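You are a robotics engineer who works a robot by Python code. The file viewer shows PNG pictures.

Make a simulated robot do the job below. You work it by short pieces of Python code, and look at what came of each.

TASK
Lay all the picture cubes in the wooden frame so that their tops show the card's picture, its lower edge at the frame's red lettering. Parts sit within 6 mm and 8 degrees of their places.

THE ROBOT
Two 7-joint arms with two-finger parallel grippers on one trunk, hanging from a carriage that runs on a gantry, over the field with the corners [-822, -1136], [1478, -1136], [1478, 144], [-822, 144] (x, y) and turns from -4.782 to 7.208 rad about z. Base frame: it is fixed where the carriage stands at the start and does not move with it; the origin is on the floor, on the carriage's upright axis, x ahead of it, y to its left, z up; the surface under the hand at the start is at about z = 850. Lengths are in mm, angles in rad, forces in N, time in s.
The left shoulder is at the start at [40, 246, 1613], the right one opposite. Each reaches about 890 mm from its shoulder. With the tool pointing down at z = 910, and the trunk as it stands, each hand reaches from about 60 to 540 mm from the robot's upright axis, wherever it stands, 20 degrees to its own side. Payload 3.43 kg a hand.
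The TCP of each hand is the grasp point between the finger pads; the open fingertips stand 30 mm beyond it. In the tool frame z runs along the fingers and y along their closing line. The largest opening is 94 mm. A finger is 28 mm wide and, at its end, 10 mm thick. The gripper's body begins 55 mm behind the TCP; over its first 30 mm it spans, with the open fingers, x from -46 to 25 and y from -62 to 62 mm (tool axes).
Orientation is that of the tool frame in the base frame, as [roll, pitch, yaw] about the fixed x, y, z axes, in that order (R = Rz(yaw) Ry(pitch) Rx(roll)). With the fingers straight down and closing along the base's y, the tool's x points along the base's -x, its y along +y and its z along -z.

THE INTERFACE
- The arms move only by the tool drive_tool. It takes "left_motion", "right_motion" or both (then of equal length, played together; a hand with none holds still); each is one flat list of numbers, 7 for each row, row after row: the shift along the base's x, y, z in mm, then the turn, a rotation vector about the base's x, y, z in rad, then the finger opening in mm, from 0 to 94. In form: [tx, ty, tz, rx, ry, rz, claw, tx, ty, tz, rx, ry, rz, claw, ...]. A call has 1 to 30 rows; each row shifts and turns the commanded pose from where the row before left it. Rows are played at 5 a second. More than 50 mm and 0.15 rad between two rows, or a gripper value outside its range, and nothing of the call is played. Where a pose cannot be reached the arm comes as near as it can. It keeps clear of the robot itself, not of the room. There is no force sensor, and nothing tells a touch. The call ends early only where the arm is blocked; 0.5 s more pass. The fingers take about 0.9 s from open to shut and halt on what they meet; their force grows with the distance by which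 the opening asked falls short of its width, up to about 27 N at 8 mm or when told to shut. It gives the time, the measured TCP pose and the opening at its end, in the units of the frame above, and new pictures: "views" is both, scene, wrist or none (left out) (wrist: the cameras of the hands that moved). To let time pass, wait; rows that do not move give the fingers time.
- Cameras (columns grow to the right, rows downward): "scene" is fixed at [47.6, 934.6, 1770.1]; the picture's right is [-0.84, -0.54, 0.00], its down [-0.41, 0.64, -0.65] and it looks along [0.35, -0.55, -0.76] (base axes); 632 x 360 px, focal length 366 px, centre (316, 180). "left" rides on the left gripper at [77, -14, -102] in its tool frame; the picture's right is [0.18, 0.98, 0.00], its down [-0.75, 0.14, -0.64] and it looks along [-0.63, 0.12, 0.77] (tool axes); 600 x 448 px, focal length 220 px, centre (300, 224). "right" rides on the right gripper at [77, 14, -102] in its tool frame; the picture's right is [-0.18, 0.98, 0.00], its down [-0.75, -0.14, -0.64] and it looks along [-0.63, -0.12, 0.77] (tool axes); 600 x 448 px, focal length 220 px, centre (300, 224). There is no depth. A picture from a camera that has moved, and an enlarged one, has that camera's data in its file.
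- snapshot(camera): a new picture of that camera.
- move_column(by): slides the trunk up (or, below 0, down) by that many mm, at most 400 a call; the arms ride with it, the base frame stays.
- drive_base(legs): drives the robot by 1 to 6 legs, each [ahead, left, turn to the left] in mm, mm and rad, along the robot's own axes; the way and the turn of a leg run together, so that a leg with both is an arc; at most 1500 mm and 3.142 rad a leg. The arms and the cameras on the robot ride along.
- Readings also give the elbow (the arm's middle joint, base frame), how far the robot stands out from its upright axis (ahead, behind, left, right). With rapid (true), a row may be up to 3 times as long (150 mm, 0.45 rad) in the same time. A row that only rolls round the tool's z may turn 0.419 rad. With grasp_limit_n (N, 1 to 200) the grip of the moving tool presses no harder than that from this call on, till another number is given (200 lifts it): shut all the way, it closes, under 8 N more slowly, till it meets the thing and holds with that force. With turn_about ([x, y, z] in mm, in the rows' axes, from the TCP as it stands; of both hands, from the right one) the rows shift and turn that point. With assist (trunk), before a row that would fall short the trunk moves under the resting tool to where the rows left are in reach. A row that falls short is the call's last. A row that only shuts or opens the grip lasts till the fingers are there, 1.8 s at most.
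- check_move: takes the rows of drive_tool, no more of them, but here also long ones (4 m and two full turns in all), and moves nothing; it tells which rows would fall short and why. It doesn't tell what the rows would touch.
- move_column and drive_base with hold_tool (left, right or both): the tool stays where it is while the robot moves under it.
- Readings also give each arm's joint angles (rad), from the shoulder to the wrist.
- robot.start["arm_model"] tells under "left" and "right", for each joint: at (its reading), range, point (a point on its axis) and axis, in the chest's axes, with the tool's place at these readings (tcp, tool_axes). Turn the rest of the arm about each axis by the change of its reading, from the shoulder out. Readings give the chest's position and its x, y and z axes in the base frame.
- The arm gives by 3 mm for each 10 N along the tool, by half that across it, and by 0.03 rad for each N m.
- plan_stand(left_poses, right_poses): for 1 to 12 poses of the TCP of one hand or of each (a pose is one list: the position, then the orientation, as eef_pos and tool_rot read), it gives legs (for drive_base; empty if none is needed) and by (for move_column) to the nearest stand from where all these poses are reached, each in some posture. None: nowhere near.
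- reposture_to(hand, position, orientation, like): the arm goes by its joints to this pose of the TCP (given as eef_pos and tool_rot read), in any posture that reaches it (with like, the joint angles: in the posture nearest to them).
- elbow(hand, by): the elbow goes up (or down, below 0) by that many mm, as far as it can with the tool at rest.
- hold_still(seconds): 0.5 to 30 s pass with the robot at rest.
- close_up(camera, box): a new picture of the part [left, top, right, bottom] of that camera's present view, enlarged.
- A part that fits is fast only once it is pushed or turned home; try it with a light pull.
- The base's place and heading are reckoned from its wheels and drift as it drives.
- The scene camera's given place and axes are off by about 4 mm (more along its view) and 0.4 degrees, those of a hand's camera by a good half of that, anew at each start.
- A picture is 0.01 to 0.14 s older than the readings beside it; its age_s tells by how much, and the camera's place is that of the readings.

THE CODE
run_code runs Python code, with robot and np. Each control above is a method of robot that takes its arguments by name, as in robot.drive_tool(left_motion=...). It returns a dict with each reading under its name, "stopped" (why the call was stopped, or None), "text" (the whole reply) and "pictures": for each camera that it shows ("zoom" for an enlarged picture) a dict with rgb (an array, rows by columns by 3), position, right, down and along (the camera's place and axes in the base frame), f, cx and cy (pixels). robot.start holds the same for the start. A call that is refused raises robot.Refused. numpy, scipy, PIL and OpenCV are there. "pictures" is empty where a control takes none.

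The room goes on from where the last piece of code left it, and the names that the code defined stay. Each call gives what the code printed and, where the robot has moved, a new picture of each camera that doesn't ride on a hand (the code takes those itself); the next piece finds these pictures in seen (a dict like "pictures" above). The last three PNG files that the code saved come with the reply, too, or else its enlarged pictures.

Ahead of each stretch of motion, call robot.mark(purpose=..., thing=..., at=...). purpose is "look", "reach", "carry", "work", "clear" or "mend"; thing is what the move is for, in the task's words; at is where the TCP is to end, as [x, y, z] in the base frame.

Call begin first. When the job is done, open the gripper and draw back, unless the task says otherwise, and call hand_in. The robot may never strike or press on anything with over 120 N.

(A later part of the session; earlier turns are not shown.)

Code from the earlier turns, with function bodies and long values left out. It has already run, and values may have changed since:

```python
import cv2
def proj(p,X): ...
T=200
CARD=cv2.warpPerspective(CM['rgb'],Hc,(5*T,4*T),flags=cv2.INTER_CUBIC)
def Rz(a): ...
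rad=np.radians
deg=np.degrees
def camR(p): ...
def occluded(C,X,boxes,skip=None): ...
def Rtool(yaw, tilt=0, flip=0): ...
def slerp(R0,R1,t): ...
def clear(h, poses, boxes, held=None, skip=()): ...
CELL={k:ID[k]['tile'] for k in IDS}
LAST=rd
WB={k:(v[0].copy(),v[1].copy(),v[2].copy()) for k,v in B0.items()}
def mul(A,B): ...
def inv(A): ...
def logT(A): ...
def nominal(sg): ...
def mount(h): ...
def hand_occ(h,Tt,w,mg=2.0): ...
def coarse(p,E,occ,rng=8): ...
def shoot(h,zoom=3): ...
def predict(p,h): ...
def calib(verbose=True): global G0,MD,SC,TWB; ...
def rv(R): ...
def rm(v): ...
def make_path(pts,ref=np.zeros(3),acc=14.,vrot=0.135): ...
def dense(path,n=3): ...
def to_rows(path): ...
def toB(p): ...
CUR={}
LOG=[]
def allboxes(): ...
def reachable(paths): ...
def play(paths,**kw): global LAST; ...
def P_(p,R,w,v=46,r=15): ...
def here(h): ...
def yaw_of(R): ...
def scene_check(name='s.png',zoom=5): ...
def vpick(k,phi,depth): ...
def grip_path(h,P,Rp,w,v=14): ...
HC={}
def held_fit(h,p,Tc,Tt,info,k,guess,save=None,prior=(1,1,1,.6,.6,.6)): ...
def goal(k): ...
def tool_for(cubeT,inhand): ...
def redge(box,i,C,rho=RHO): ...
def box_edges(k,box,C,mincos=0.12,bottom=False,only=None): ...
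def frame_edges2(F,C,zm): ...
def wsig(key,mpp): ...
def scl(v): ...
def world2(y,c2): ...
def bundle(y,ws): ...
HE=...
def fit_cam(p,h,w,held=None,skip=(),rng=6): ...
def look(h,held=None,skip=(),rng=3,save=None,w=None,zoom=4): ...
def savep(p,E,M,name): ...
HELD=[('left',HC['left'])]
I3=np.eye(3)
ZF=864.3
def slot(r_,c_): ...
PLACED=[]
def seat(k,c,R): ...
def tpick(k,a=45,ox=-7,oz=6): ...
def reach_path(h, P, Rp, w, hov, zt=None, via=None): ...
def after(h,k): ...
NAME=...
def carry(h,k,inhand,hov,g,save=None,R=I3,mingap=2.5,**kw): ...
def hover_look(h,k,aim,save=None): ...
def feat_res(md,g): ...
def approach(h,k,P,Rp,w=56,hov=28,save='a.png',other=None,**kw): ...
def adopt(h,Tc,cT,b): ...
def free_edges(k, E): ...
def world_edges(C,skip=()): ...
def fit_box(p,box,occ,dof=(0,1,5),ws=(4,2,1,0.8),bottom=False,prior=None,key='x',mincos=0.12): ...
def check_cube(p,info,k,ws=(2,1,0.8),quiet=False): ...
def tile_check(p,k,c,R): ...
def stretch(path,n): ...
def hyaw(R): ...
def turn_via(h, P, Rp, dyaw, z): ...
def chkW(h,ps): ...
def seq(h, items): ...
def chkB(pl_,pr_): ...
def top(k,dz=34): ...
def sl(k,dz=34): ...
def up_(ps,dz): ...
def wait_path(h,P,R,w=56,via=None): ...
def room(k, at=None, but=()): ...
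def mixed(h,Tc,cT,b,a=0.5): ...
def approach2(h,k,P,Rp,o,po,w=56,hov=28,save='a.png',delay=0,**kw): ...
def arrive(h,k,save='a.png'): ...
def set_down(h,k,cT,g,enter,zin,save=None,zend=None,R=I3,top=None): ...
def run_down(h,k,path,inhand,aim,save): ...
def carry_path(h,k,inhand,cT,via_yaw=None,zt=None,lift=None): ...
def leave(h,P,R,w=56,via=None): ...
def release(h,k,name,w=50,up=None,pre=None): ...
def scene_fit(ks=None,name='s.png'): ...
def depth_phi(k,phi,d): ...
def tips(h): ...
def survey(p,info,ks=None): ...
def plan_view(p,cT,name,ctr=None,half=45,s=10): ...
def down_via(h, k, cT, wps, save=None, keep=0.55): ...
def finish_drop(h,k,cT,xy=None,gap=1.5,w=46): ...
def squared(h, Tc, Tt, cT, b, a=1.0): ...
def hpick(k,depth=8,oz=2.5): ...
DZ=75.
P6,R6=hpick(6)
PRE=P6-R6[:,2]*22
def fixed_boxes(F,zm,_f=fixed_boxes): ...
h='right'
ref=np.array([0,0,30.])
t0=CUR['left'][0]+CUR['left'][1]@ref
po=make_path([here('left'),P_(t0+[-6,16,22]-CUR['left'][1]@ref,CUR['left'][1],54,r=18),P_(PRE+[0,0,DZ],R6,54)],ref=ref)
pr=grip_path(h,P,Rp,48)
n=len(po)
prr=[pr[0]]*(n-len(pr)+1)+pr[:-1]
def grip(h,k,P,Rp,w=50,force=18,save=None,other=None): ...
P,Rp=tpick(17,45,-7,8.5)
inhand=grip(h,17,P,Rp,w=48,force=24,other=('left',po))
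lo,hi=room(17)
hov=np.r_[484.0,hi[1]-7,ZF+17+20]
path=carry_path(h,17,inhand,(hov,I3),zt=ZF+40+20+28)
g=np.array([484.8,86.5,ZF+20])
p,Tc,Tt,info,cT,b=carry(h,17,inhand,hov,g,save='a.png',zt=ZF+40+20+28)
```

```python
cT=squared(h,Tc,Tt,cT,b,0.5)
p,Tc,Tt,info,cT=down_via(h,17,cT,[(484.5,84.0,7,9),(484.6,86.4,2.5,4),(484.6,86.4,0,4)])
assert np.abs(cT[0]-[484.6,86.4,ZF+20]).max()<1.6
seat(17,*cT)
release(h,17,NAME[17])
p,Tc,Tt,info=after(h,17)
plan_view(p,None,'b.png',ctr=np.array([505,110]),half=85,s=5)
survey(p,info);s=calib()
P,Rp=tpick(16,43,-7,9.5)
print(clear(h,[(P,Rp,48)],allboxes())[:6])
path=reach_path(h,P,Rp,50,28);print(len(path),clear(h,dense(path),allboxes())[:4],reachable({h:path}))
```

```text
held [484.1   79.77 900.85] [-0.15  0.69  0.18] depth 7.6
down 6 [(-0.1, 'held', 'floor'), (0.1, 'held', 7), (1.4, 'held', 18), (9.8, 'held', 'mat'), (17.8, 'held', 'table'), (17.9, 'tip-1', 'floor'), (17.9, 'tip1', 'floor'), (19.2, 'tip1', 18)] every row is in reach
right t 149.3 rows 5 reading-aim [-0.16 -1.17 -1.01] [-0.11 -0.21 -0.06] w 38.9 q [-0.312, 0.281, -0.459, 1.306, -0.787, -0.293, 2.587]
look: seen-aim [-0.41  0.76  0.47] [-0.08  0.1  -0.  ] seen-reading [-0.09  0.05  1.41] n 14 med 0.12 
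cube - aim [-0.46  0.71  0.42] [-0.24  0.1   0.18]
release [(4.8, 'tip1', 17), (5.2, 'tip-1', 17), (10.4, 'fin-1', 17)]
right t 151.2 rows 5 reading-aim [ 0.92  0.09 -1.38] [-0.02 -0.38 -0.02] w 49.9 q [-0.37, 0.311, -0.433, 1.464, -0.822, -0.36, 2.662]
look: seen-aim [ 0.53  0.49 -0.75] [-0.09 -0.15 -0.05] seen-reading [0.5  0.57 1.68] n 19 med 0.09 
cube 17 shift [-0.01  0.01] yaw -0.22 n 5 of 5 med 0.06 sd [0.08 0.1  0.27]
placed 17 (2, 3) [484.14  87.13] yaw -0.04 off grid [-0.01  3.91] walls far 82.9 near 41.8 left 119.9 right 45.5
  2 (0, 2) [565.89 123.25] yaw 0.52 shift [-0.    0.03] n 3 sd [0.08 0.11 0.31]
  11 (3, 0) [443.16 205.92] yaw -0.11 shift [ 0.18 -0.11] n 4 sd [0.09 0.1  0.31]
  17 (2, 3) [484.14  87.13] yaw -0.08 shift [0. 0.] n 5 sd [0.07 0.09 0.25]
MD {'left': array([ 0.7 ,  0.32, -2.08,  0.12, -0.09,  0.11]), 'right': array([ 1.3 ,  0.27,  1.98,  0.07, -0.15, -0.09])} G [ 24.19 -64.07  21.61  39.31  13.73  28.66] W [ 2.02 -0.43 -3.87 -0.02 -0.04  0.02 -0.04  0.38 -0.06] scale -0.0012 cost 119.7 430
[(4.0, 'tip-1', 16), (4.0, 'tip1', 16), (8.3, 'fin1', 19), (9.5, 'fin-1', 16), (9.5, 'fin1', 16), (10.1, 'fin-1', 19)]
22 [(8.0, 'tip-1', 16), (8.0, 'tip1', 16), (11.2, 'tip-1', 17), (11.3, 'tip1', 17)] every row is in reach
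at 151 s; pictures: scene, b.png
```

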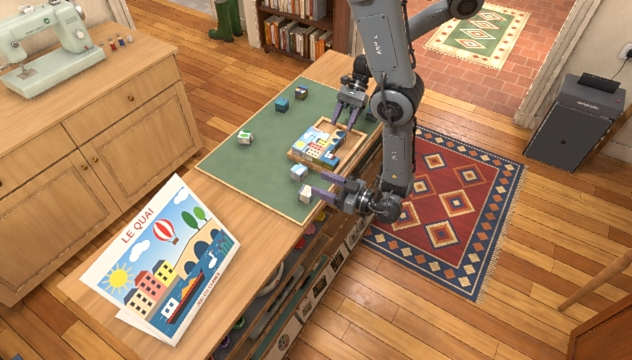

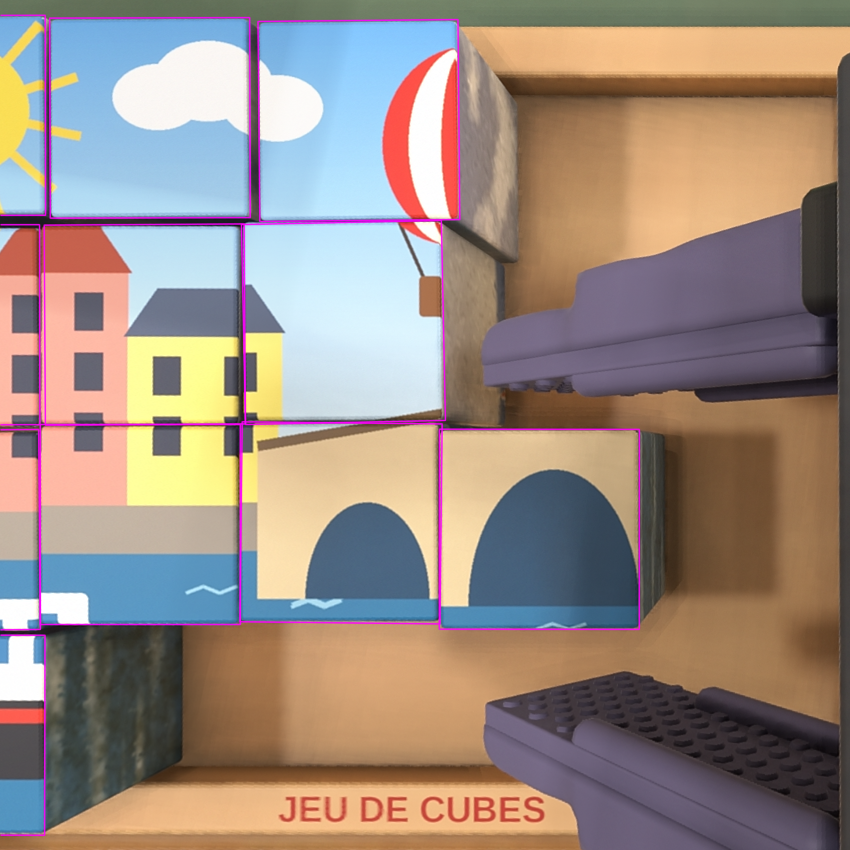

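```python
CUR[h]=mul(Tc,inv(mount(h)))
c16=WB[16][0].copy()
approach(h,16,P,Rp,w=52,hov=28)
WB[16]=(np.r_[(c16[0]*3+WB[16][0][0])/4,WB[16][0][1:]],)+WB[16][1:]
P,Rp=tpick(16,43,-7,9.5)
inhand=grip(h,16,P,Rp,w=48,force=24)
lo,hi=room(16)
def roll_carry(h,inhand,cT,zt):
    c0,R0=mul(CUR[h],inhand);Rt0=CUR[h][1];Rt1=tool_for(cT,inhand)[1]
    Rmid=slerp(Rt0,Rt1@Rz(np.pi),0.5)@Rz(-np.pi/2)@inhand[1]
    pts=[here(h),P_(*tool_for((np.r_[c0[:2],zt],R0),inhand),0,v=35,r=26),P_(*tool_for((np.r_[(c0[:2]+cT[0][:2])/2,zt],Rmid),inhand),0),
         P_(*tool_for((np.r_[cT[0][:2],zt],cT[1]),inhand),0,r=22),P_(*tool_for(cT,inhand),0,v=22)]
    return make_path(pts,ref=inhand[0],vrot=0.148,acc=22)
g=np.array([443.4,83.0,ZF+20]);hov=np.r_[438.5,83,ZF+17+20]
path=roll_carry(h,inhand,(hov,I3),ZF+40+20+24)
print(len(path),clear(h,dense(path),allboxes(),held=inhand,skip=(16,))[:8],reachable({h:path}))
print(np.abs(np.array(to_rows(path))).max(0),max(np.linalg.norm(r[3:6]) for r in to_rows(path)))
print(clear(h,[tool_for((g,I3),inhand)+(48,)],allboxes(),skip=(16,))[:5])
```

```text
reach 22 [(8.0, 'tip-1', 16), (8.0, 'tip1', 16), (11.1, 'tip-1', 17), (11.1, 'tip1', 17), (21.2, 'tip-1', 19)] every row is in reach
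right t 155.8 rows 21 reading-aim [-0.71  0.45 -0.27] [-0.12  0.44 -0.2 ] w 52.1 q [-0.344, 0.621, -1.232, 1.506, 0.874, -0.318, 0.691]
look: seen-aim [-0.46  0.79  0.08] [-0.01  0.46 -0.13] seen-reading [-0.29  0.4   0.19] n 49 med 0.10 
cube 16 shift [ 0.63 -0.24] yaw -0.89 n 6 of 6 med 0.04 sd [0.23 0.06 0.25]
grip [(4.0, 'tip-1', 16), (4.0, 'tip1', 16), (8.7, 'fin1', 19), (9.5, 'fin-1', 16), (9.5, 'fin1', 16), (9.9, 'fin-1', 19)]
right t 157.5 rows 5 reading-aim [-1.13 -1.24 -0.97] [ 0.09 -0.06  0.34] w 38.7 q [-0.326, 0.555, -1.218, 1.365, 0.845, -0.253, 0.749]
look: seen-aim [-0.12 -0.48  0.07] [0.28 0.   0.3 ] seen-reading [0.75 1.07 0.44] n 31 med 0.11 {np.str_('2'): 0.37}
gripped: cube moved [ 0.61 -0.07] -0.00 n 3 med 0.08 in tool [ 0.87  0.06 42.29] width 38.7
room x 442.4..444.1 ['wall', 17]  y 41.6..207.0 ['wall', 'wall']
28 [(0.0, 'held', 'mat'), (4.9, 'held', 'fN'), (5.6, 'held', 17), (6.7, 'held', 7), (8.0, 'held', 'table'), (8.8, 'fin1', 19), (9.2, 'fin-1', 19), (14.5, 'tip1', 19)] every row is in reach
[ 3.84  9.   30.41  0.11  0.01  0.1   0.  ] 0.14571507721282215
[(5.3, 'tip-1', 'fN'), (5.6, 'tip1', 'fN'), (17.3, 'tip-1', 'floor'), (17.6, 'tip1', 'floor'), (20.7, 'tip-1', 17)]
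at 158 s; pictures: scene, a.png
```

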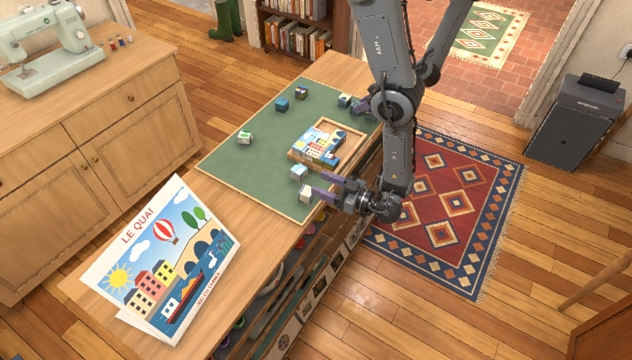

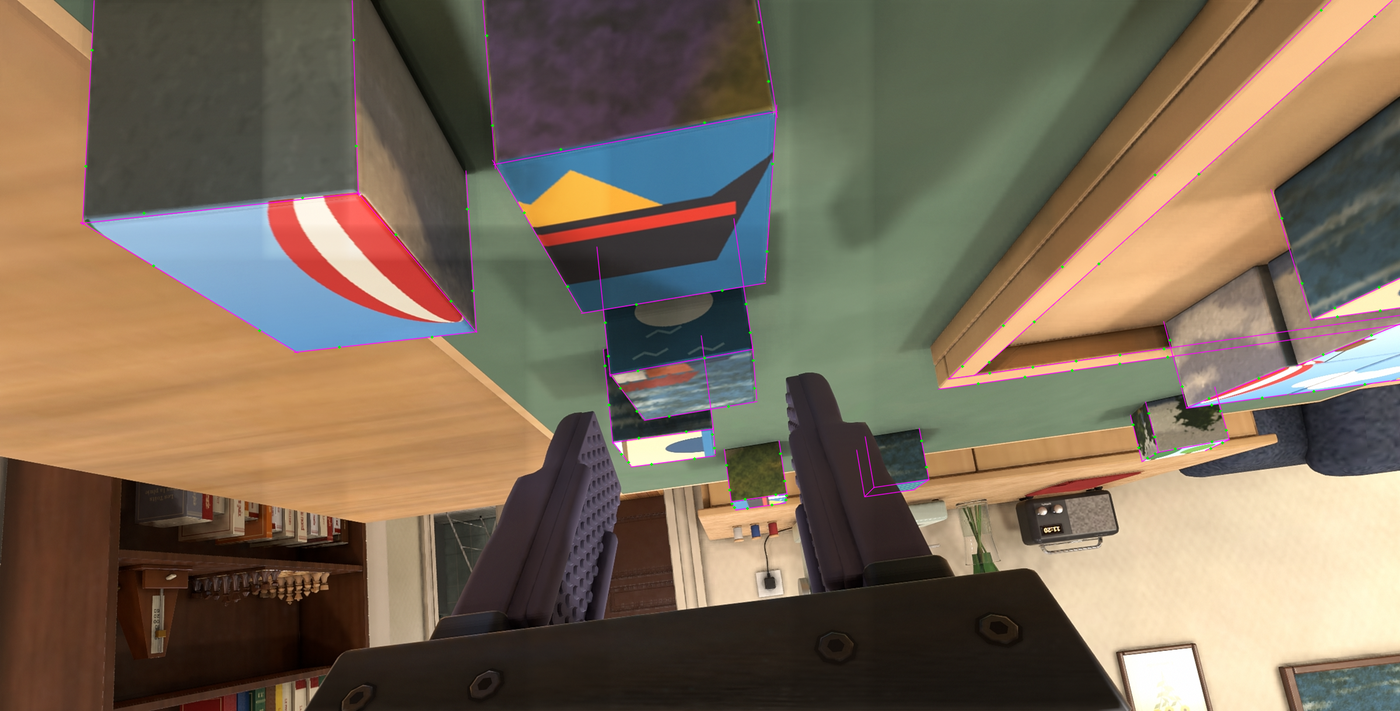

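```python
g=np.array([443.6,81.3,ZF+20]);hov=np.r_[438.5,81.3,ZF+17.5+20]
path=roll_carry(h,inhand,(hov,I3),ZF+40+20+24);assert reachable({h:path})=='every row is in reach'
robot.mark(purpose='carry',thing='picture cube (swan)',at=toB(tool_for((g,I3),inhand)[0]))
play({h:path});del WB[16]
p,Tc,Tt,info,cT,b=hover_look(h,16,hov,'a.png')
tile_check(p,16,*b)
```

```text
right t 163.4 rows 27 reading-aim [ 0.73 -2.29 -0.96] [0.23 0.37 0.58] w 39.0 q [-0.382, 0.068, -1.403, 1.018, 1.208, -0.215, -2.519]
look: seen-aim [ 0.95 -1.45 -1.14] [0.24 0.31 0.28] seen-reading [ 0.61 -0.11  0.04] n 43 med 0.10 
held: moved [0.2  0.27 0.02] [ 0.25 -0.86  0.01] n 7 med 0.07 in tool [ 1.02 -0.21 42.42]
cube - aim [ 0.8  -1.18 -1.31] [0.24 0.31 0.28] | refit [ 1.   -0.91 -1.29] [ 0.49 -0.55  0.29]
tile match by quarter turns [0.94, 0.37, 0.3, 0.36]
at 163 s; pictures: scene, a.png
```

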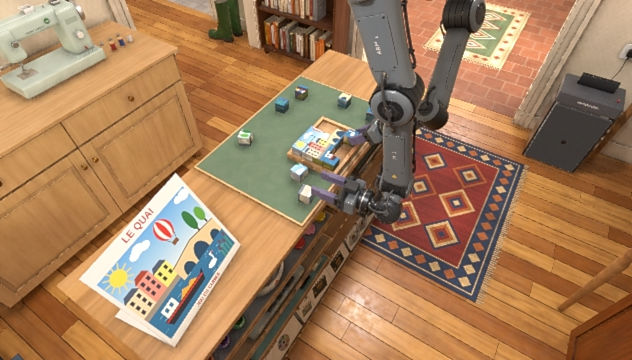

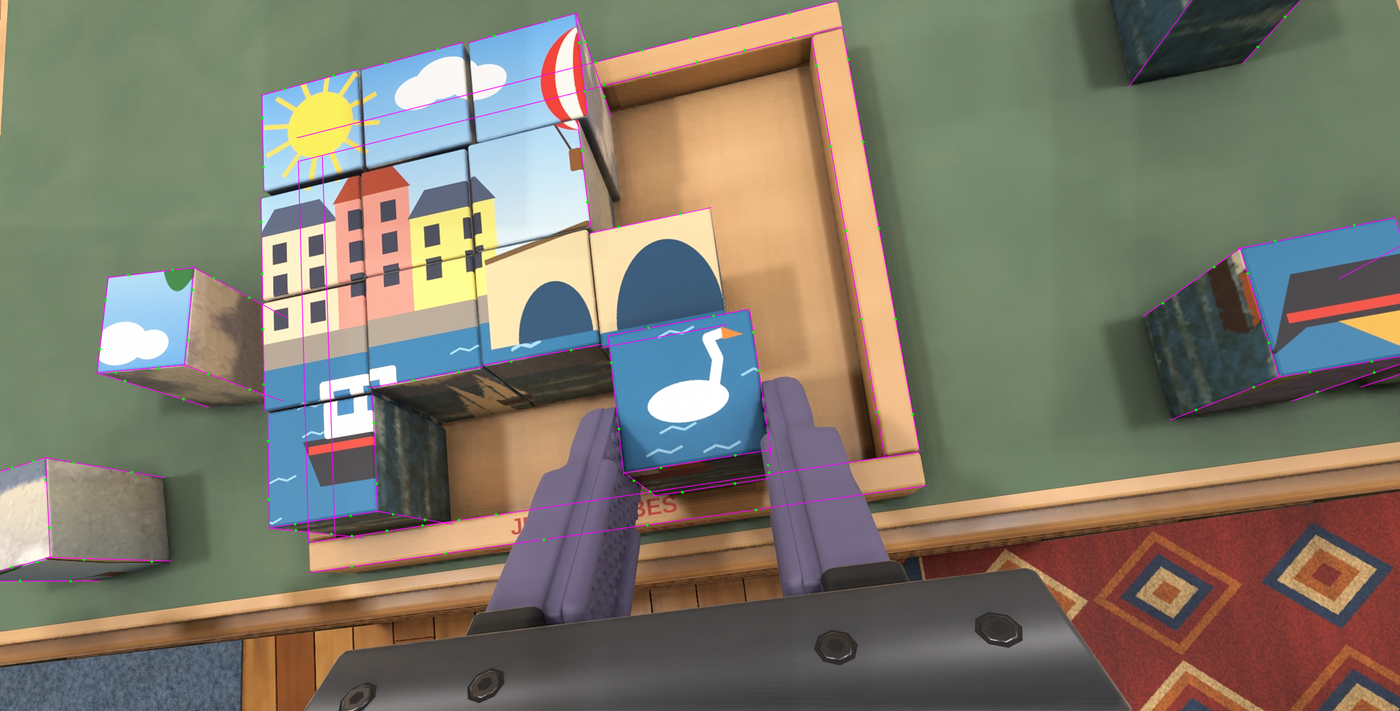

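```python
cT=mixed(h,Tc,cT,b,0.5)
p,Tc,Tt,info,cT=down_via(h,16,cT,[(444.3,81.3,15.2,4),(444.1,81.3,9,4),(443.7,81.3,0,5)],save='a.png')
assert np.abs(cT[0]-[443.7,81.3,ZF+20]).max()<1.6
seat(16,*cT)
release(h,16,NAME[16])
p,Tc,Tt,info=after(h,16)
plan_view(p,None,'b.png',ctr=np.array([505,124]),half=110,s=4)
survey(p,info)
for a0,a1 in((4.6,-90),(94.6,0),(-85.4,-180),(184.6,90)):
  for b0,b1 in((91,-90),(-89,90),(181,0),(1,180),(1,-180)):
    Rr=[(CUR[h][0]+[10,-10,25],CUR[h][1]),((CUR[h][0]+top(13,80))/2+[0,0,30],Rz(rad((a0-180)/2))@slerp(CUR[h][1],Rtool(180),.5))]+seq('right',[(top(13,70),a0),(top(13,42),a0),(top(13,110),a0),(sl(13,100),a1),(sl(13,50),a1),(sl(13,70),a1),(top(19,70),b0),(top(19,42),b0),(top(19,110),b0),(sl(19,100),b1),(sl(19,50),b1)])
    print(a0,a1,b0,b1,chkB([],Rr)[:110])
```

```text
down 7 [(-0.3, 'held', 17), (-0.2, 'held', 'floor'), (1.1, 'held', 'fN'), (5.5, 'tip-1', 'fN'), (5.5, 'held', 7), (5.6, 'tip1', 'fN'), (9.7, 'held', 'mat'), (17.6, 'tip-1', 'floor')] every row is in reach
right t 165.1 rows 6 reading-aim [-1.61 -1.29  0.28] [-0.05 -0.06  0.26] w 39.0 q [-0.368, 0.026, -1.381, 0.915, 1.178, -0.185, -2.464]
look: seen-aim [-0.94 -0.04  0.48] [-0.01 -0.02 -0.04] seen-reading [-0.97  0.23  0.27] n 38 med 0.10 
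cube - aim [-0.93 -0.07  0.49] [0.23 0.28 0.24]
release [(4.9, 'tip1', 16), (5.0, 'tip-1', 16), (6.0, 'tip-1', 'fN')]
right t 167.0 rows 5 reading-aim [ 0.01  0.26 -0.8 ] [0.   0.08 0.33] w 49.9 q [-0.389, 0.105, -1.414, 1.126, 1.234, -0.244, -2.585]
look: seen-aim [ 0.76  0.07 -0.76] [0.04 0.02 0.02] seen-reading [-0.08  1.02  0.68] n 50 med 0.09 
cube 16 shift [-0.27  0.09] yaw -0.28 n 5 of 5 med 0.08 sd [0.13 0.07 0.3 ]
placed 16 (3, 3) [442.5   81.32] yaw -0.03 off grid [-0.55 -1.9 ] walls far 124.5 near 0.1 left 125.7 right 39.7
  2 (0, 2) [565.88 123.34] yaw 0.65 shift [-0.    0.09] n 3 sd [0.1  0.08 0.27]
  11 (3, 0) [443.17 205.76] yaw -0.53 shift [ 0.01 -0.16] n 5 sd [0.08 0.12 0.2 ]
  5 (0, 0) [566.96 205.92] yaw 0.15 shift [ 0.05 -0.  ] n 2 sd [0.1  0.09 0.31]
  16 (3, 3) [442.5   81.32] yaw -0.07 shift [-0. -0.] n 5 sd [0.12 0.07 0.26]
4.6 -90 91 -90 right hand would fall short: row 2, 3 (row 2: the arm would meet the robot's body; short by 45.0 mm and 0.419 
4.6 -90 -89 90 right hand would fall short: row 2, 3 (row 2: the arm would meet the robot's body; short by 45.0 mm and 0.419 
4.6 -90 181 0 right hand would fall short: row 2, 3 (row 2: the arm would meet the robot's body; short by 45.0 mm and 0.419 
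4.6 -90 1 180 right hand would fall short: row 2, 3 (row 2: the arm would meet the robot's body; short by 45.0 mm and 0.419 
4.6 -90 1 -180 right hand would fall short: row 2, 3, 14 (row 2: the arm would meet the robot's body; short by 45.0 mm and 0.
94.6 0 91 -90 right hand would fall short: row 6 (row 6: the arm would meet the robot's body; short by 21.0 mm and 0.087 rad
94.6 0 -89 90 right hand would fall short: row 6 (row 6: the arm would meet the robot's body; short by 21.0 mm and 0.087 rad
94.6 0 181 0 right hand would fall short: row 6 (row 6: the arm would meet the robot's body; short by 21.0 mm and 0.087 rad
94.6 0 1 180 right hand would fall short: row 6 (row 6: the arm would meet the robot's body; short by 21.0 mm and 0.087 rad
94.6 0 1 -180 right hand would fall short: row 6, 14 (row 6: the arm would meet the robot's body; short by 21.0 mm and 0.087
-85.4 -180 91 -90 right hand would fall short: row 2, 3, 10, 11, 12, 13 (row 2: the arm would meet the robot's body; short by 10
-85.4 -180 -89 90 right hand would fall short: row 2, 3, 13, 14 (row 2: the arm would meet the robot's body; short by 102.0 mm a
-85.4 -180 181 0 right hand would fall short: row 2, 3, 13, 14, 15 (row 2: the arm would meet the robot's body; short by 102.0 
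-85.4 -180 1 180 right hand would fall short: row 2, 3, 10, 11, 12, 13, 14, 15 (row 2: the arm would meet the robot's body; sho
-85.4 -180 1 -180 right hand would fall short: row 2, 3, 10, 11, 12, 13 (row 2: the arm would meet the robot's body; short by 10
184.6 90 91 -90 every row is in reach
184.6 90 -89 90 every row is in reach
184.6 90 181 0 every row is in reach
184.6 90 1 180 every row is in reach
184.6 90 1 -180 right hand would fall short: row 14 (row 14: the arm would meet the robot's body; short by 26.0 mm and 0.0 rad
at 167 s; pictures: scene, a.png, b.png
```

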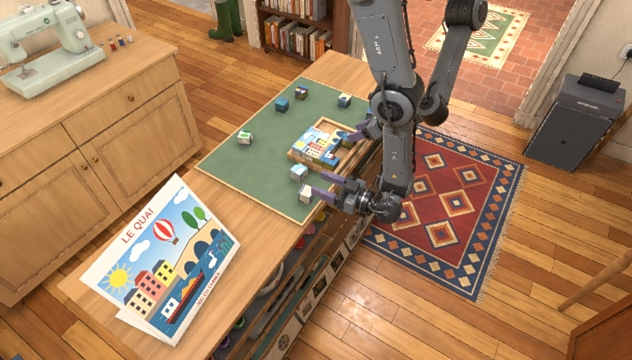

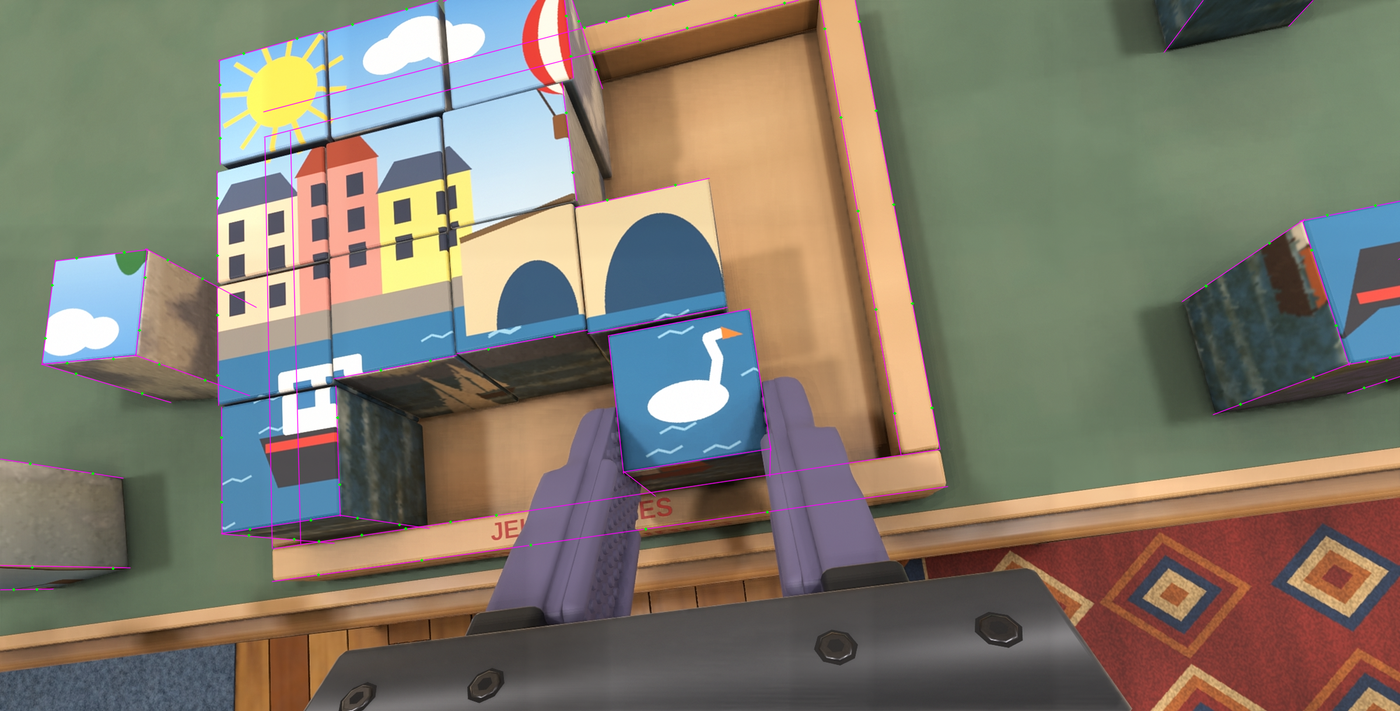

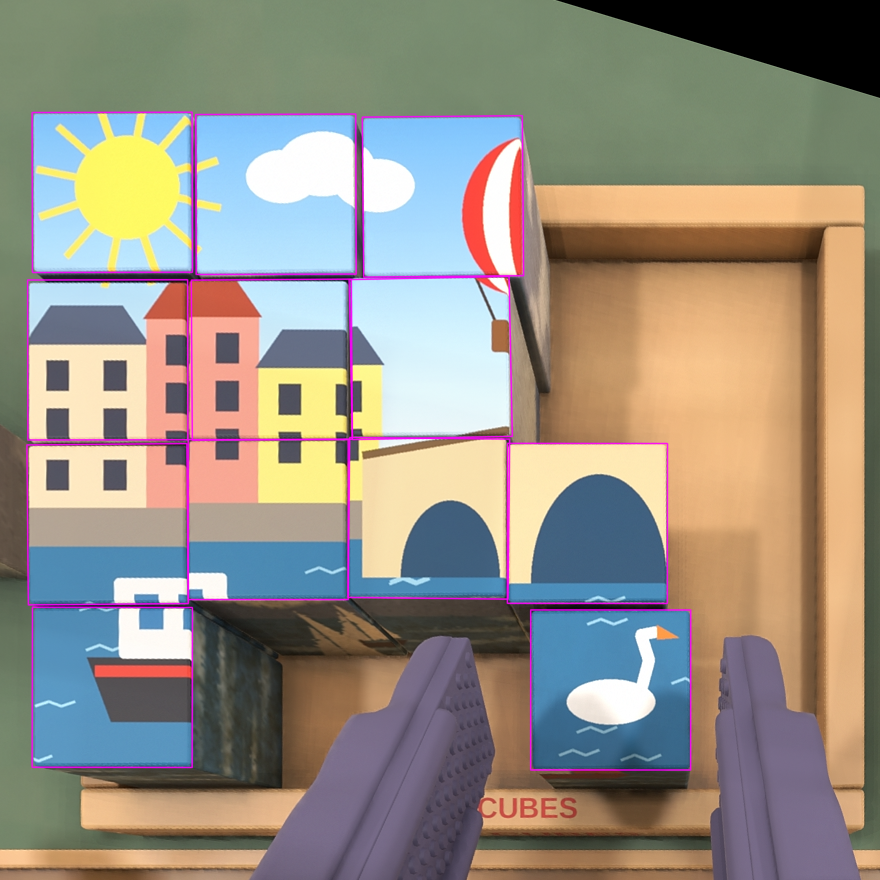

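```python
P,Rp=vpick(13,90,7.5)
approach(h,13,P,Rp,w=54,hov=22,zt=ZF+40+26)
P,Rp=vpick(13,90,7.5)
inhand=grip(h,13,P,Rp,w=48,force=18)
lo,hi=room(13)
g=np.array([444.2,hi[1],ZF+20]);hov=np.r_[441.0,hi[1]-3.5,ZF+40+6+20]
p,Tc,Tt,info,cT,b=carry(h,13,inhand,hov,g,save='b.png')
tile_check(p,13,*b)
```

```text
reach 14 [(11.2, 'tip-1', 16), (11.3, 'tip1', 16), (14.5, 'tip-1', 13), (14.5, 'tip1', 13), (16.2, 'tip-1', 7)] every row is in reach
right t 170.0 rows 13 reading-aim [-1.12 -0.38  1.13] [ 0.08 -0.14  0.18] w 53.8 q [0.119, 0.096, -0.297, 1.154, -0.368, -1.213, -2.597]
look: seen-aim [-1.98  0.62  1.59] [-0.31 -0.65  0.33] seen-reading [-0.54 -0.27 -0.47] n 13 med 0.09 
cube 13 shift [-0.04 -0.11] yaw 0.32 n 6 of 6 med 0.13 sd [0.1  0.1  0.39]
grip [(4.0, 'tip-1', 13), (4.0, 'tip1', 13), (18.5, 'fin-1', 13), (18.5, 'fin1', 13)]
right t 171.9 rows 5 reading-aim [ 0.54 -0.08  0.73] [0.43 0.52 0.14] w 39.2 q [0.173, 0.087, -0.319, 1.016, -0.354, -1.138, -2.606]
look: seen-aim [2.04 0.14 1.51] [-0.26  0.47  0.43] seen-reading [-0.64 -0.46  1.79] n 7 med 0.03 
gripped: cube moved [0.76 0.08] 0.00 n 5 med 0.07 in tool [-0.9  -0.23 44.02] width 39.2
room x 442.4..445.1 ['wall', 8]  y 41.6..165.6 ['wall', 11]
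carry 20 [(6.0, 'held', 11), (6.0, 'held', 1), (6.0, 'held', 8), (6.0, 'held', 7)] every row is in reach
right t 176.0 rows 19 reading-aim [-1.6  -2.04 -2.15] [-0.11 -0.52 -0.42] w 39.2 q [-0.258, 0.031, -1.187, 1.468, 0.778, -1.244, -1.152]
look: seen-aim [-1.45 -1.2  -2.8 ] [-0.15 -0.41 -0.52] seen-reading [ 0.4  -1.2  -0.55] n 19 med 0.07 {np.str_('fF'): 0.36}
held: moved [-0.37 -0.4   1.14] [0.39 1.15 0.3 ] n 7 med 0.07 in tool [-0.5   0.14 42.87]
cube - aim [-1.12 -1.32 -2.8 ] [-0.15 -0.41 -0.52] | refit [-1.49 -1.72 -1.66] [ 0.23  0.75 -0.23]
tile match by quarter turns [0.92, 0.01, -0.09, 0.14]
at 176 s; pictures: scene, a.png, b.png
```

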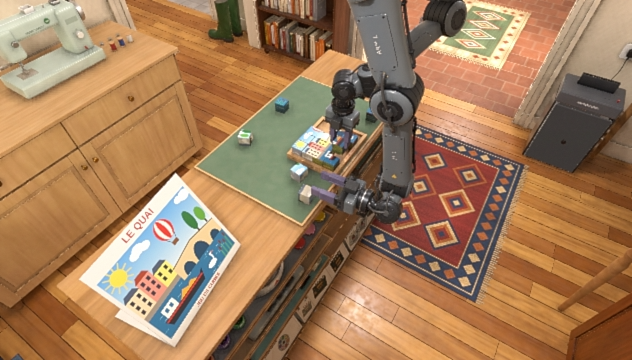

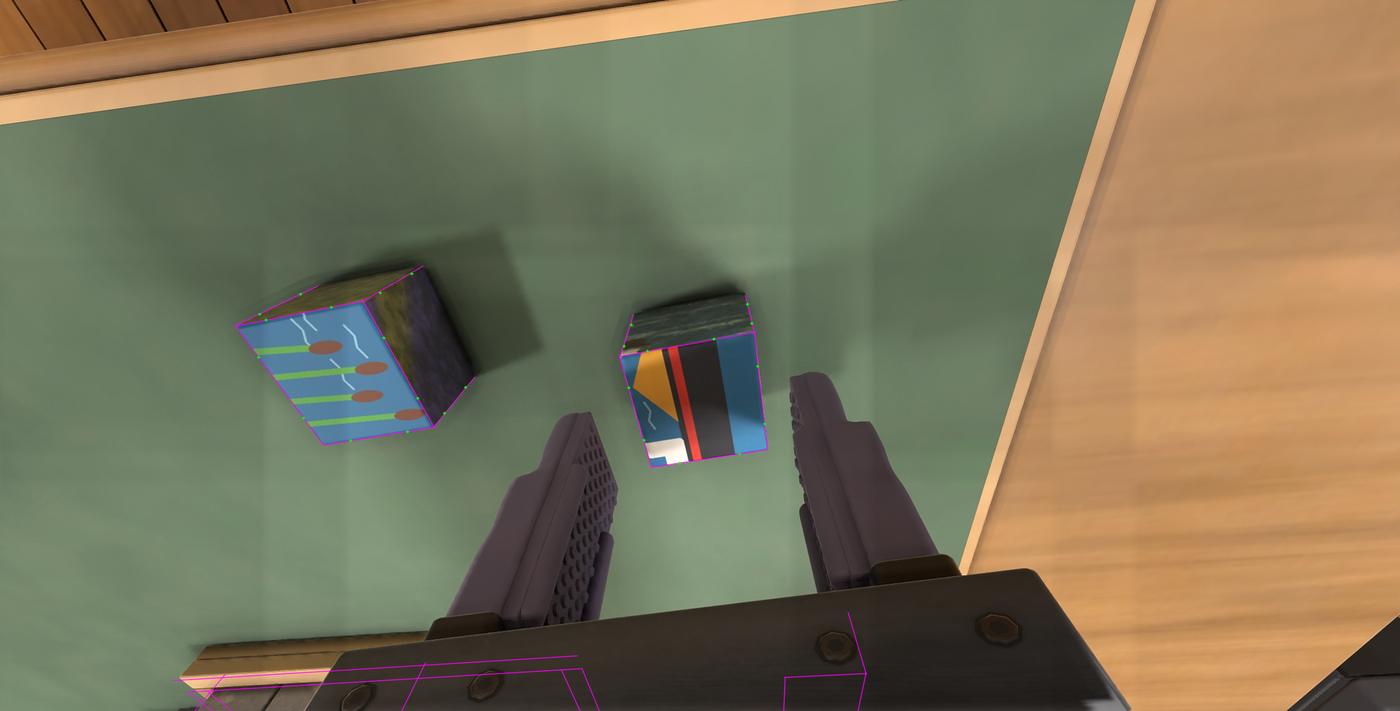

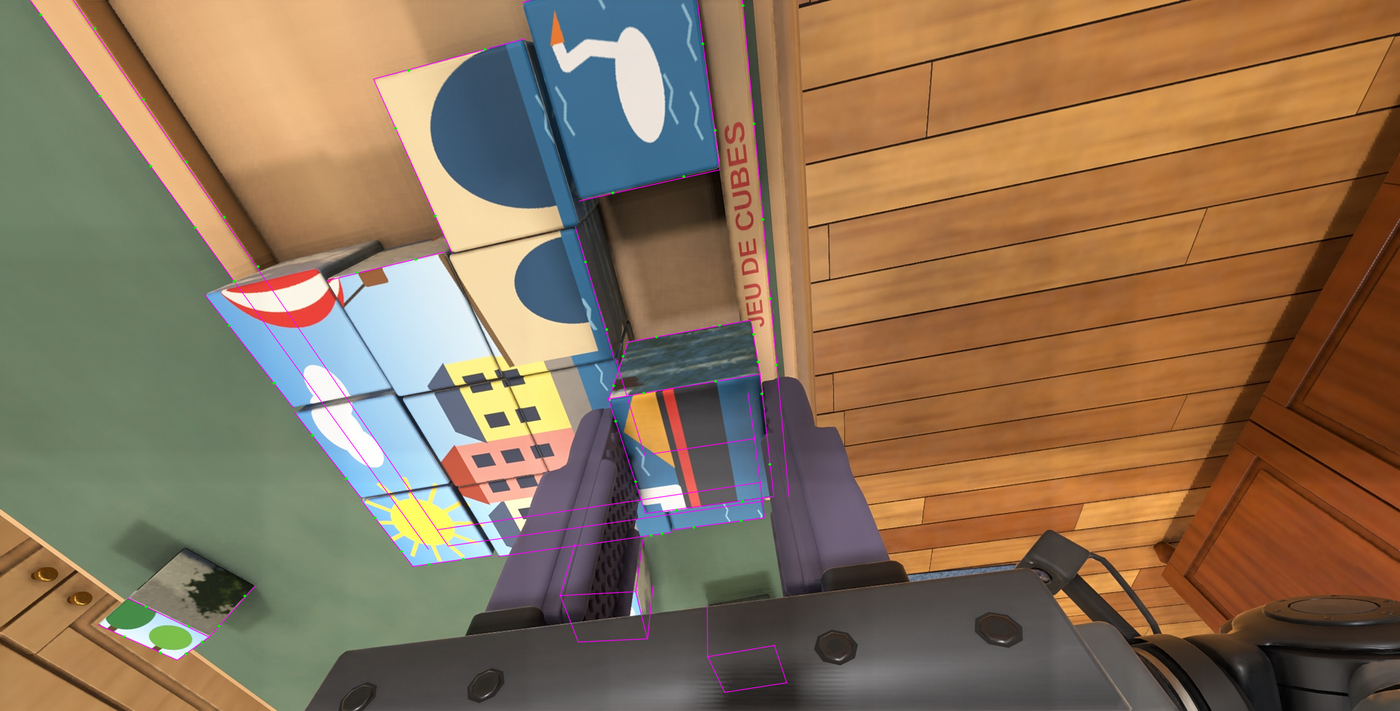

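```python
cT=squared(h,Tc,Tt,cT,b);depth=50-mul(inv(Tt),cT)[0][2]
p,Tc,Tt,info,cT=down_via(h,13,cT,[(441,162,41.5,5),(441.3,162.3,25,11),(444.5,165.7,16,5),(444.3,165.7,depth+2.3,4)])
print('tips',tips(h))
assert np.abs(cT[0][:2]-[444.3,165.7]).max()<1.7 and tips(h)<4.5
p,Tc,Tt,info=finish_drop(h,13,cT,np.minimum([444.8,166.0],(cT[0][:2]+[444.3,165.7])/2))
plan_view(p,None,'b.png',ctr=np.array([480,140]),half=75,s=6)
survey(p,info)
P,Rp=vpick(19,0,7.5)
print(hyaw(Rp),hyaw(CUR[h][1]))
path=reach_path(h,P,Rp,50,22,zt=ZF+40+20);print(len(path),clear(h,dense(path),allboxes())[:4],reachable({h:path}))
```

```text
held [439.51 160.36 928.64] [-0.16 -0.19 -0.09] depth 7.1
down 9 [(-0.1, 'held', 11), (0.5, 'held', 8), (1.1, 'held', 7), (1.2, 'held', 1), (2.0, 'held', 'fN'), (6.5, 'tip-1', 11), (6.6, 'tip1', 11), (9.2, 'tip-1', 1)] every row is in reach
right t 178.0 rows 8 reading-aim [0.78 0.4  0.76] [ 0.05 -0.11  0.16] w 39.2 q [-0.274, -0.037, -1.087, 1.323, 0.651, -1.134, -1.114]
look: seen-aim [ 1.75  1.13 -0.85] [ 0.23 -0.1   0.08] seen-reading [1.65 1.69 0.3 ] n 16 med 0.07 {np.str_('9'): 0.37, np.str_('17'): 0.64}
cube - aim [ 1.82  1.3  -0.85] [ 0.07 -0.3  -0.01]
tips 1.1780447440154376
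Traceback (most recent call last):
  File "code78", line 5, in <module>
    assert np.abs(cT[0][:2]-[444.3,165.7]).max()<1.7 and tips(h)<4.5
           ^^^^^^^^^^^^^^^^^^^^^^^^^^^^^^^^^^^^^^^^^^^^^^^^^^^^^^^^^
AssertionError
at 178 s; pictures: scene, 1459_zoom.png, 1460_zoom.png, 1461_zoom.png
```

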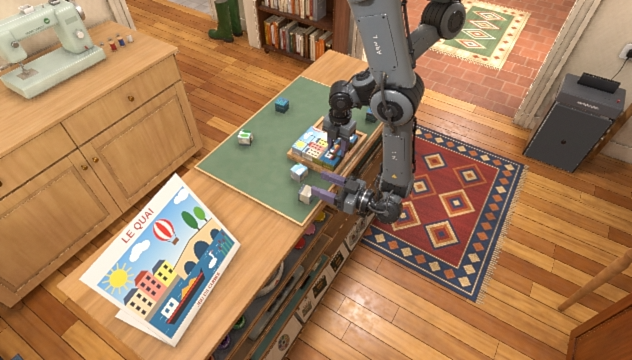

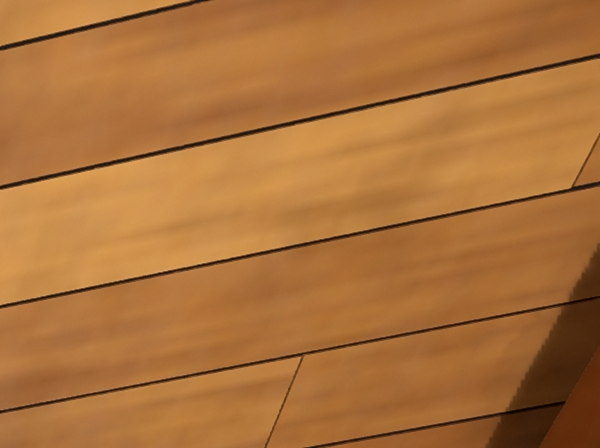

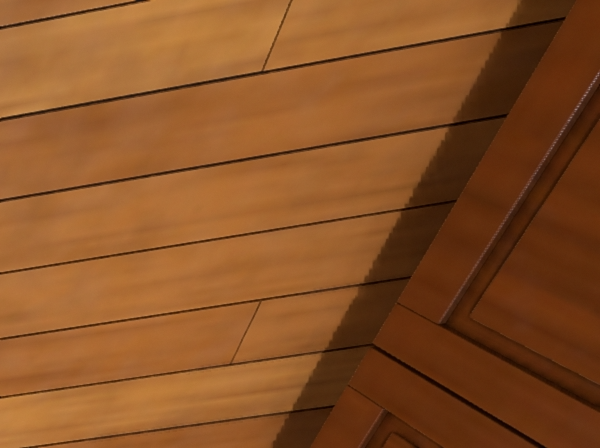

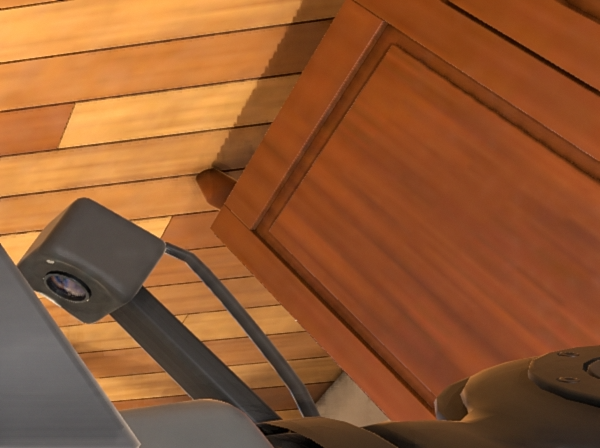

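```python
plan_view(p,cT,'a.png',ctr=np.array([480,140]),half=75,s=6)
savep(p,info['E'],info['M'],'b.png')
b,i2=held_fit(h,p,Tc,Tt,info,13,cT)
```

```text
held: moved [-0.03  0.05 -0.29] [0.32 1.14 0.04] n 6 med 0.04 in tool [-0.55  0.17 43.16]
at 178 s; pictures: a.png, b.png
```

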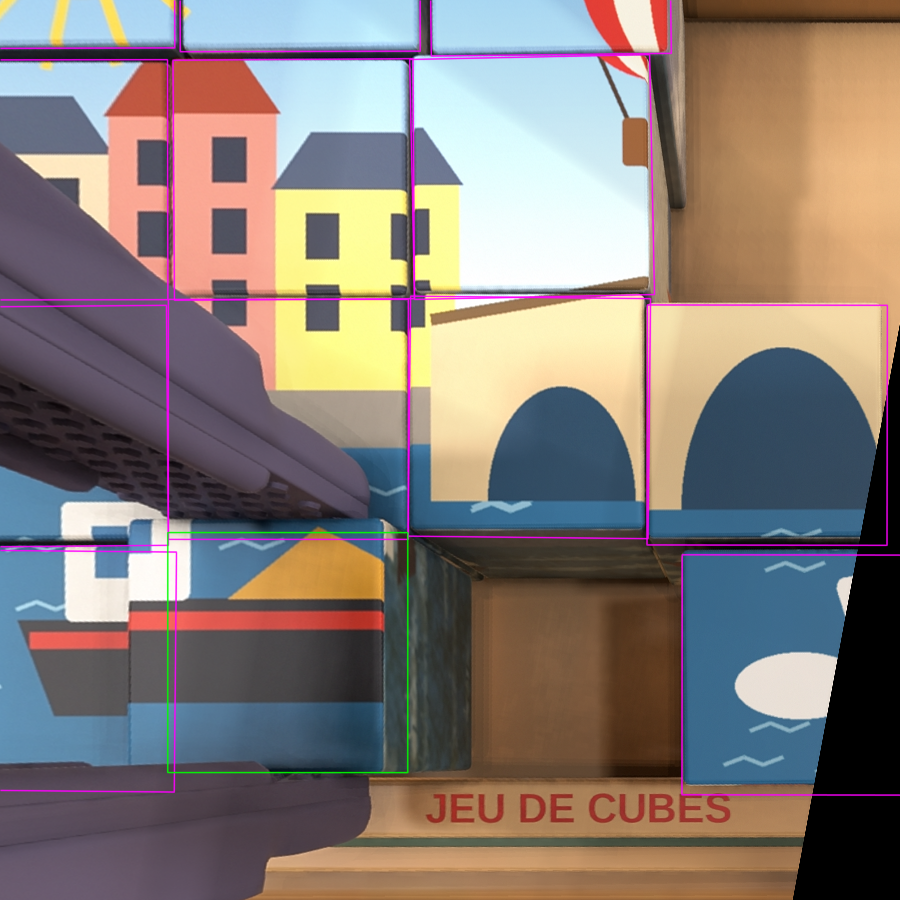

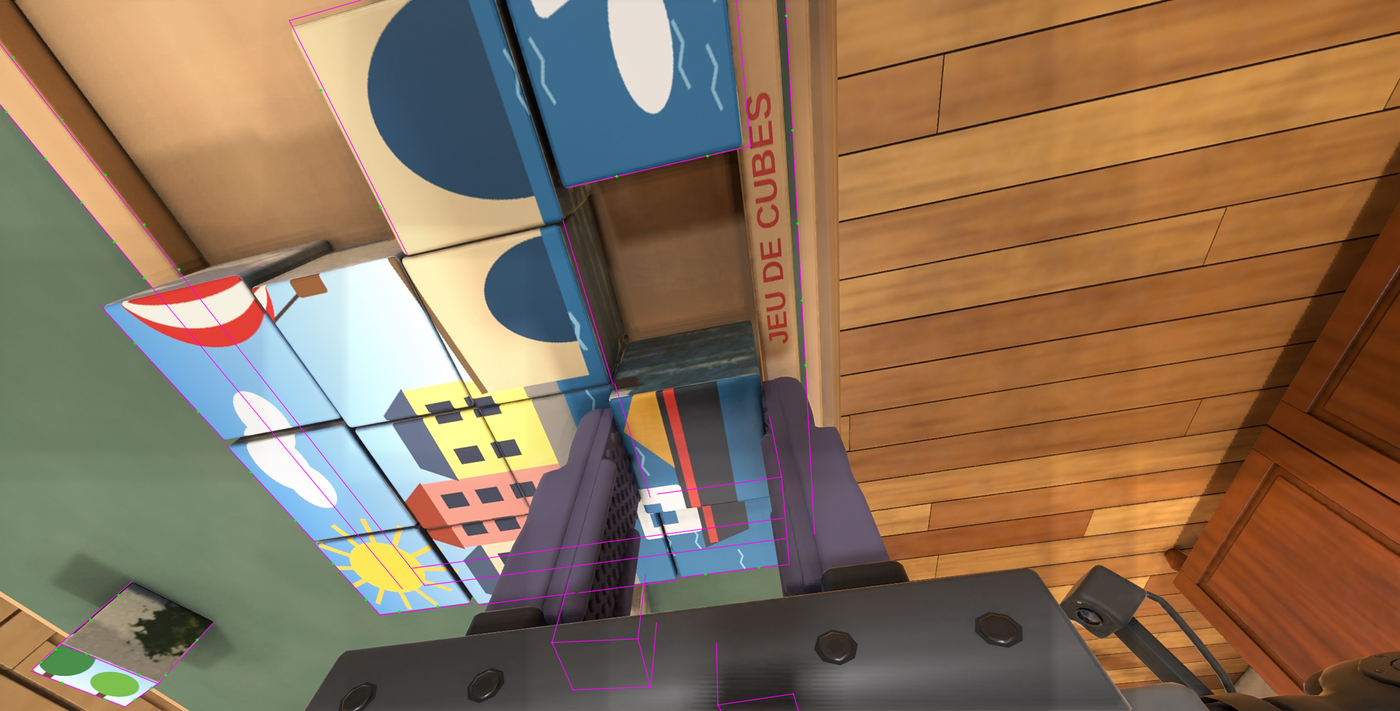

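```python
def tile_marks(p,occ,ks,s=5,search=2.4):
    # matches patches of each laid cube's top to the card; gives (3D point, pixel) pairs
    out=[];C=np.array(p['position']);H,W=p['rgb'].shape[:2];m=int(search*s)
    for k in ks:
        c,R,_=WB[k];r_,c_=CELL[k];tl=REF.get(k)
        if tl is None: tl=CARD[r_*T:(r_+1)*T,c_*T:(c_+1)*T]
        u=((np.arange(200+2*m)+0.5-m)/200*2-1)*20;Uu,Vv=np.meshgrid(u,u)
        X=c+R[:,2]*20-Uu[...,None]*R[:,1]-Vv[...,None]*R[:,0]
        if ((X.reshape(-1,3)-C)@np.array(p['along'])).min()<20 or (C-c)[2]/np.linalg.norm(C-c)<0.35: continue
        uv=proj(p,X).astype(np.float32)-0.5;im=cv2.remap(p['rgb'],uv[...,0],uv[...,1],cv2.INTER_LINEAR)
        def feat(a):
            a=cv2.GaussianBlur(np.sqrt(a.astype(np.float32)+8),(0,0),1.5);return a-cv2.GaussianBlur(a,(0,0),7)
        A,Bt=feat(im),feat(tl)
        for i0 in(18,100):
            for j0 in(18,100):
                sl_=np.s_[i0:i0+82,j0:j0+82];t_=Bt[sl_]
                gx=np.gradient(t_,axis=1).ravel();gy=np.gradient(t_,axis=0).ravel();G=np.array([[gx@gx,gx@gy],[gx@gy,gy@gy]])
                if np.linalg.eigvalsh(G)[0]<12: continue
                Pp=X[i0:i0+82+2*m:10,j0:j0+82+2*m:10].reshape(-1,3);q=proj(p,Pp)
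                if occluded(C,Pp,occ,k).any() or q.min()<2 or (q[:,0]>W-2).any() or (q[:,1]>H-2).any(): continue
                Rm=cv2.matchTemplate(A[i0:i0+82+2*m,j0:j0+82+2*m],t_,cv2.TM_CCOEFF_NORMED);_,mx,_,(bx,by)=cv2.minMaxLoc(Rm)
                if mx<0.75 or not(0<bx<2*m and 0<by<2*m): continue
                pb=lambda a,b_,c2: 0.5*(a-c2)/(a-2*b_+c2)
                dx=bx-m+pb(*Rm[by,bx-1:bx+2]);dy=by-m+pb(*Rm[by-1:by+2,bx])
                loc=np.array([20-(i0+41)/5,20-(j0+41)/5,20]);X0_=c+R@loc
                out.append((k,loc,X0_,proj(p,X0_+R@[-dy/5,-dx/5,0]),np.array([-dy/5,-dx/5]),mx))
    return out
REF={}
# check the marks in the good overview from the swan's release
pe=[e for e in LOG if e[0]=='right' and abs(e[1]['along'][2])>0.97][-1][1]
Te=(pe['position'],camR(pe));oc=hand_occ('right',mul(Te,inv(mount('right'))),50)
for m_ in tile_marks(pe,oc,[k for k in PLACED if k!=13]): print(m_[0],CELL[m_[0]],m_[1][:2],m_[4],round(m_[5],2))
```

```text
2 (0, 2) [8.2 8.2] [-0.2   0.06] 0.97
2 (0, 2) [ 8.2 -8.2] [-0.4   0.19] 1.0
2 (0, 2) [-8.2 -8.2] [-0.62  0.22] 0.99
11 (3, 0) [8.2 8.2] [-0.28  0.09] 0.98
11 (3, 0) [ 8.2 -8.2] [-0.2  0.2] 0.99
11 (3, 0) [-8.2  8.2] [-0.26  0.04] 0.98
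1 (2, 0) [8.2 8.2] [-0.42 -0.26] 0.99
1 (2, 0) [ 8.2 -8.2] [-0.57 -0.15] 0.99
1 (2, 0) [-8.2 -8.2] [-0.57  0.1 ] 0.99
5 (0, 0) [8.2 8.2] [-0.19 -0.14] 0.99
5 (0, 0) [ 8.2 -8.2] [-0.15 -0.07] 0.99
5 (0, 0) [-8.2  8.2] [-0.25 -0.16] 0.99
5 (0, 0) [-8.2 -8.2] [-0.32 -0.08] 0.99
14 (1, 0) [8.2 8.2] [-0.74 -0.14] 0.99
14 (1, 0) [ 8.2 -8.2] [-0.79 -0.02] 1.0
14 (1, 0) [-8.2  8.2] [-0.73 -0.12] 0.99
14 (1, 0) [-8.2 -8.2] [-0.79  0.  ] 1.0
10 (1, 1) [8.2 8.2] [-0.33  1.03] 0.99
10 (1, 1) [ 8.2 -8.2] [-0.53  1.21] 0.99
10 (1, 1) [-8.2  8.2] [-0.36  1.18] 0.99
10 (1, 1) [-8.2 -8.2] [-0.53  1.3 ] 0.98
18 (1, 2) [ 8.2 -8.2] [-0.13  0.38] 0.98
18 (1, 2) [-8.2  8.2] [0.16 0.5 ] 0.98
8 (2, 1) [8.2 8.2] [-0.52  0.31] 0.98
8 (2, 1) [ 8.2 -8.2] [-0.54  0.41] 0.99
8 (2, 1) [-8.2  8.2] [-0.44  0.37] 0.99
8 (2, 1) [-8.2 -8.2] [-0.46  0.54] 0.98
4 (0, 1) [8.2 8.2] [-0.21  0.12] 0.98
4 (0, 1) [ 8.2 -8.2] [-0.15  0.25] 0.97
4 (0, 1) [-8.2  8.2] [-0.27  0.1 ] 0.98
4 (0, 1) [-8.2 -8.2] [-0.27  0.18] 0.96
7 (2, 2) [8.2 8.2] [-0.37  0.89] 0.99
7 (2, 2) [ 8.2 -8.2] [-0.19  0.87] 0.99
7 (2, 2) [-8.2  8.2] [-0.27  0.75] 0.99
7 (2, 2) [-8.2 -8.2] [-0.25  0.89] 0.99
17 (2, 3) [8.2 8.2] [-0.38  0.62] 0.99
17 (2, 3) [ 8.2 -8.2] [-0.42  0.77] 0.99
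17 (2, 3) [-8.2  8.2] [-0.39  0.65] 0.99
16 (3, 3) [8.2 8.2] [-0.42  0.42] 0.98
16 (3, 3) [ 8.2 -8.2] [-0.48  0.84] 0.98
16 (3, 3) [-8.2  8.2] [-0.37  0.62] 0.98
16 (3, 3) [-8.2 -8.2] [-0.35  0.97] 0.97
at 178 s; pictures: none, as the robot has not moved
```

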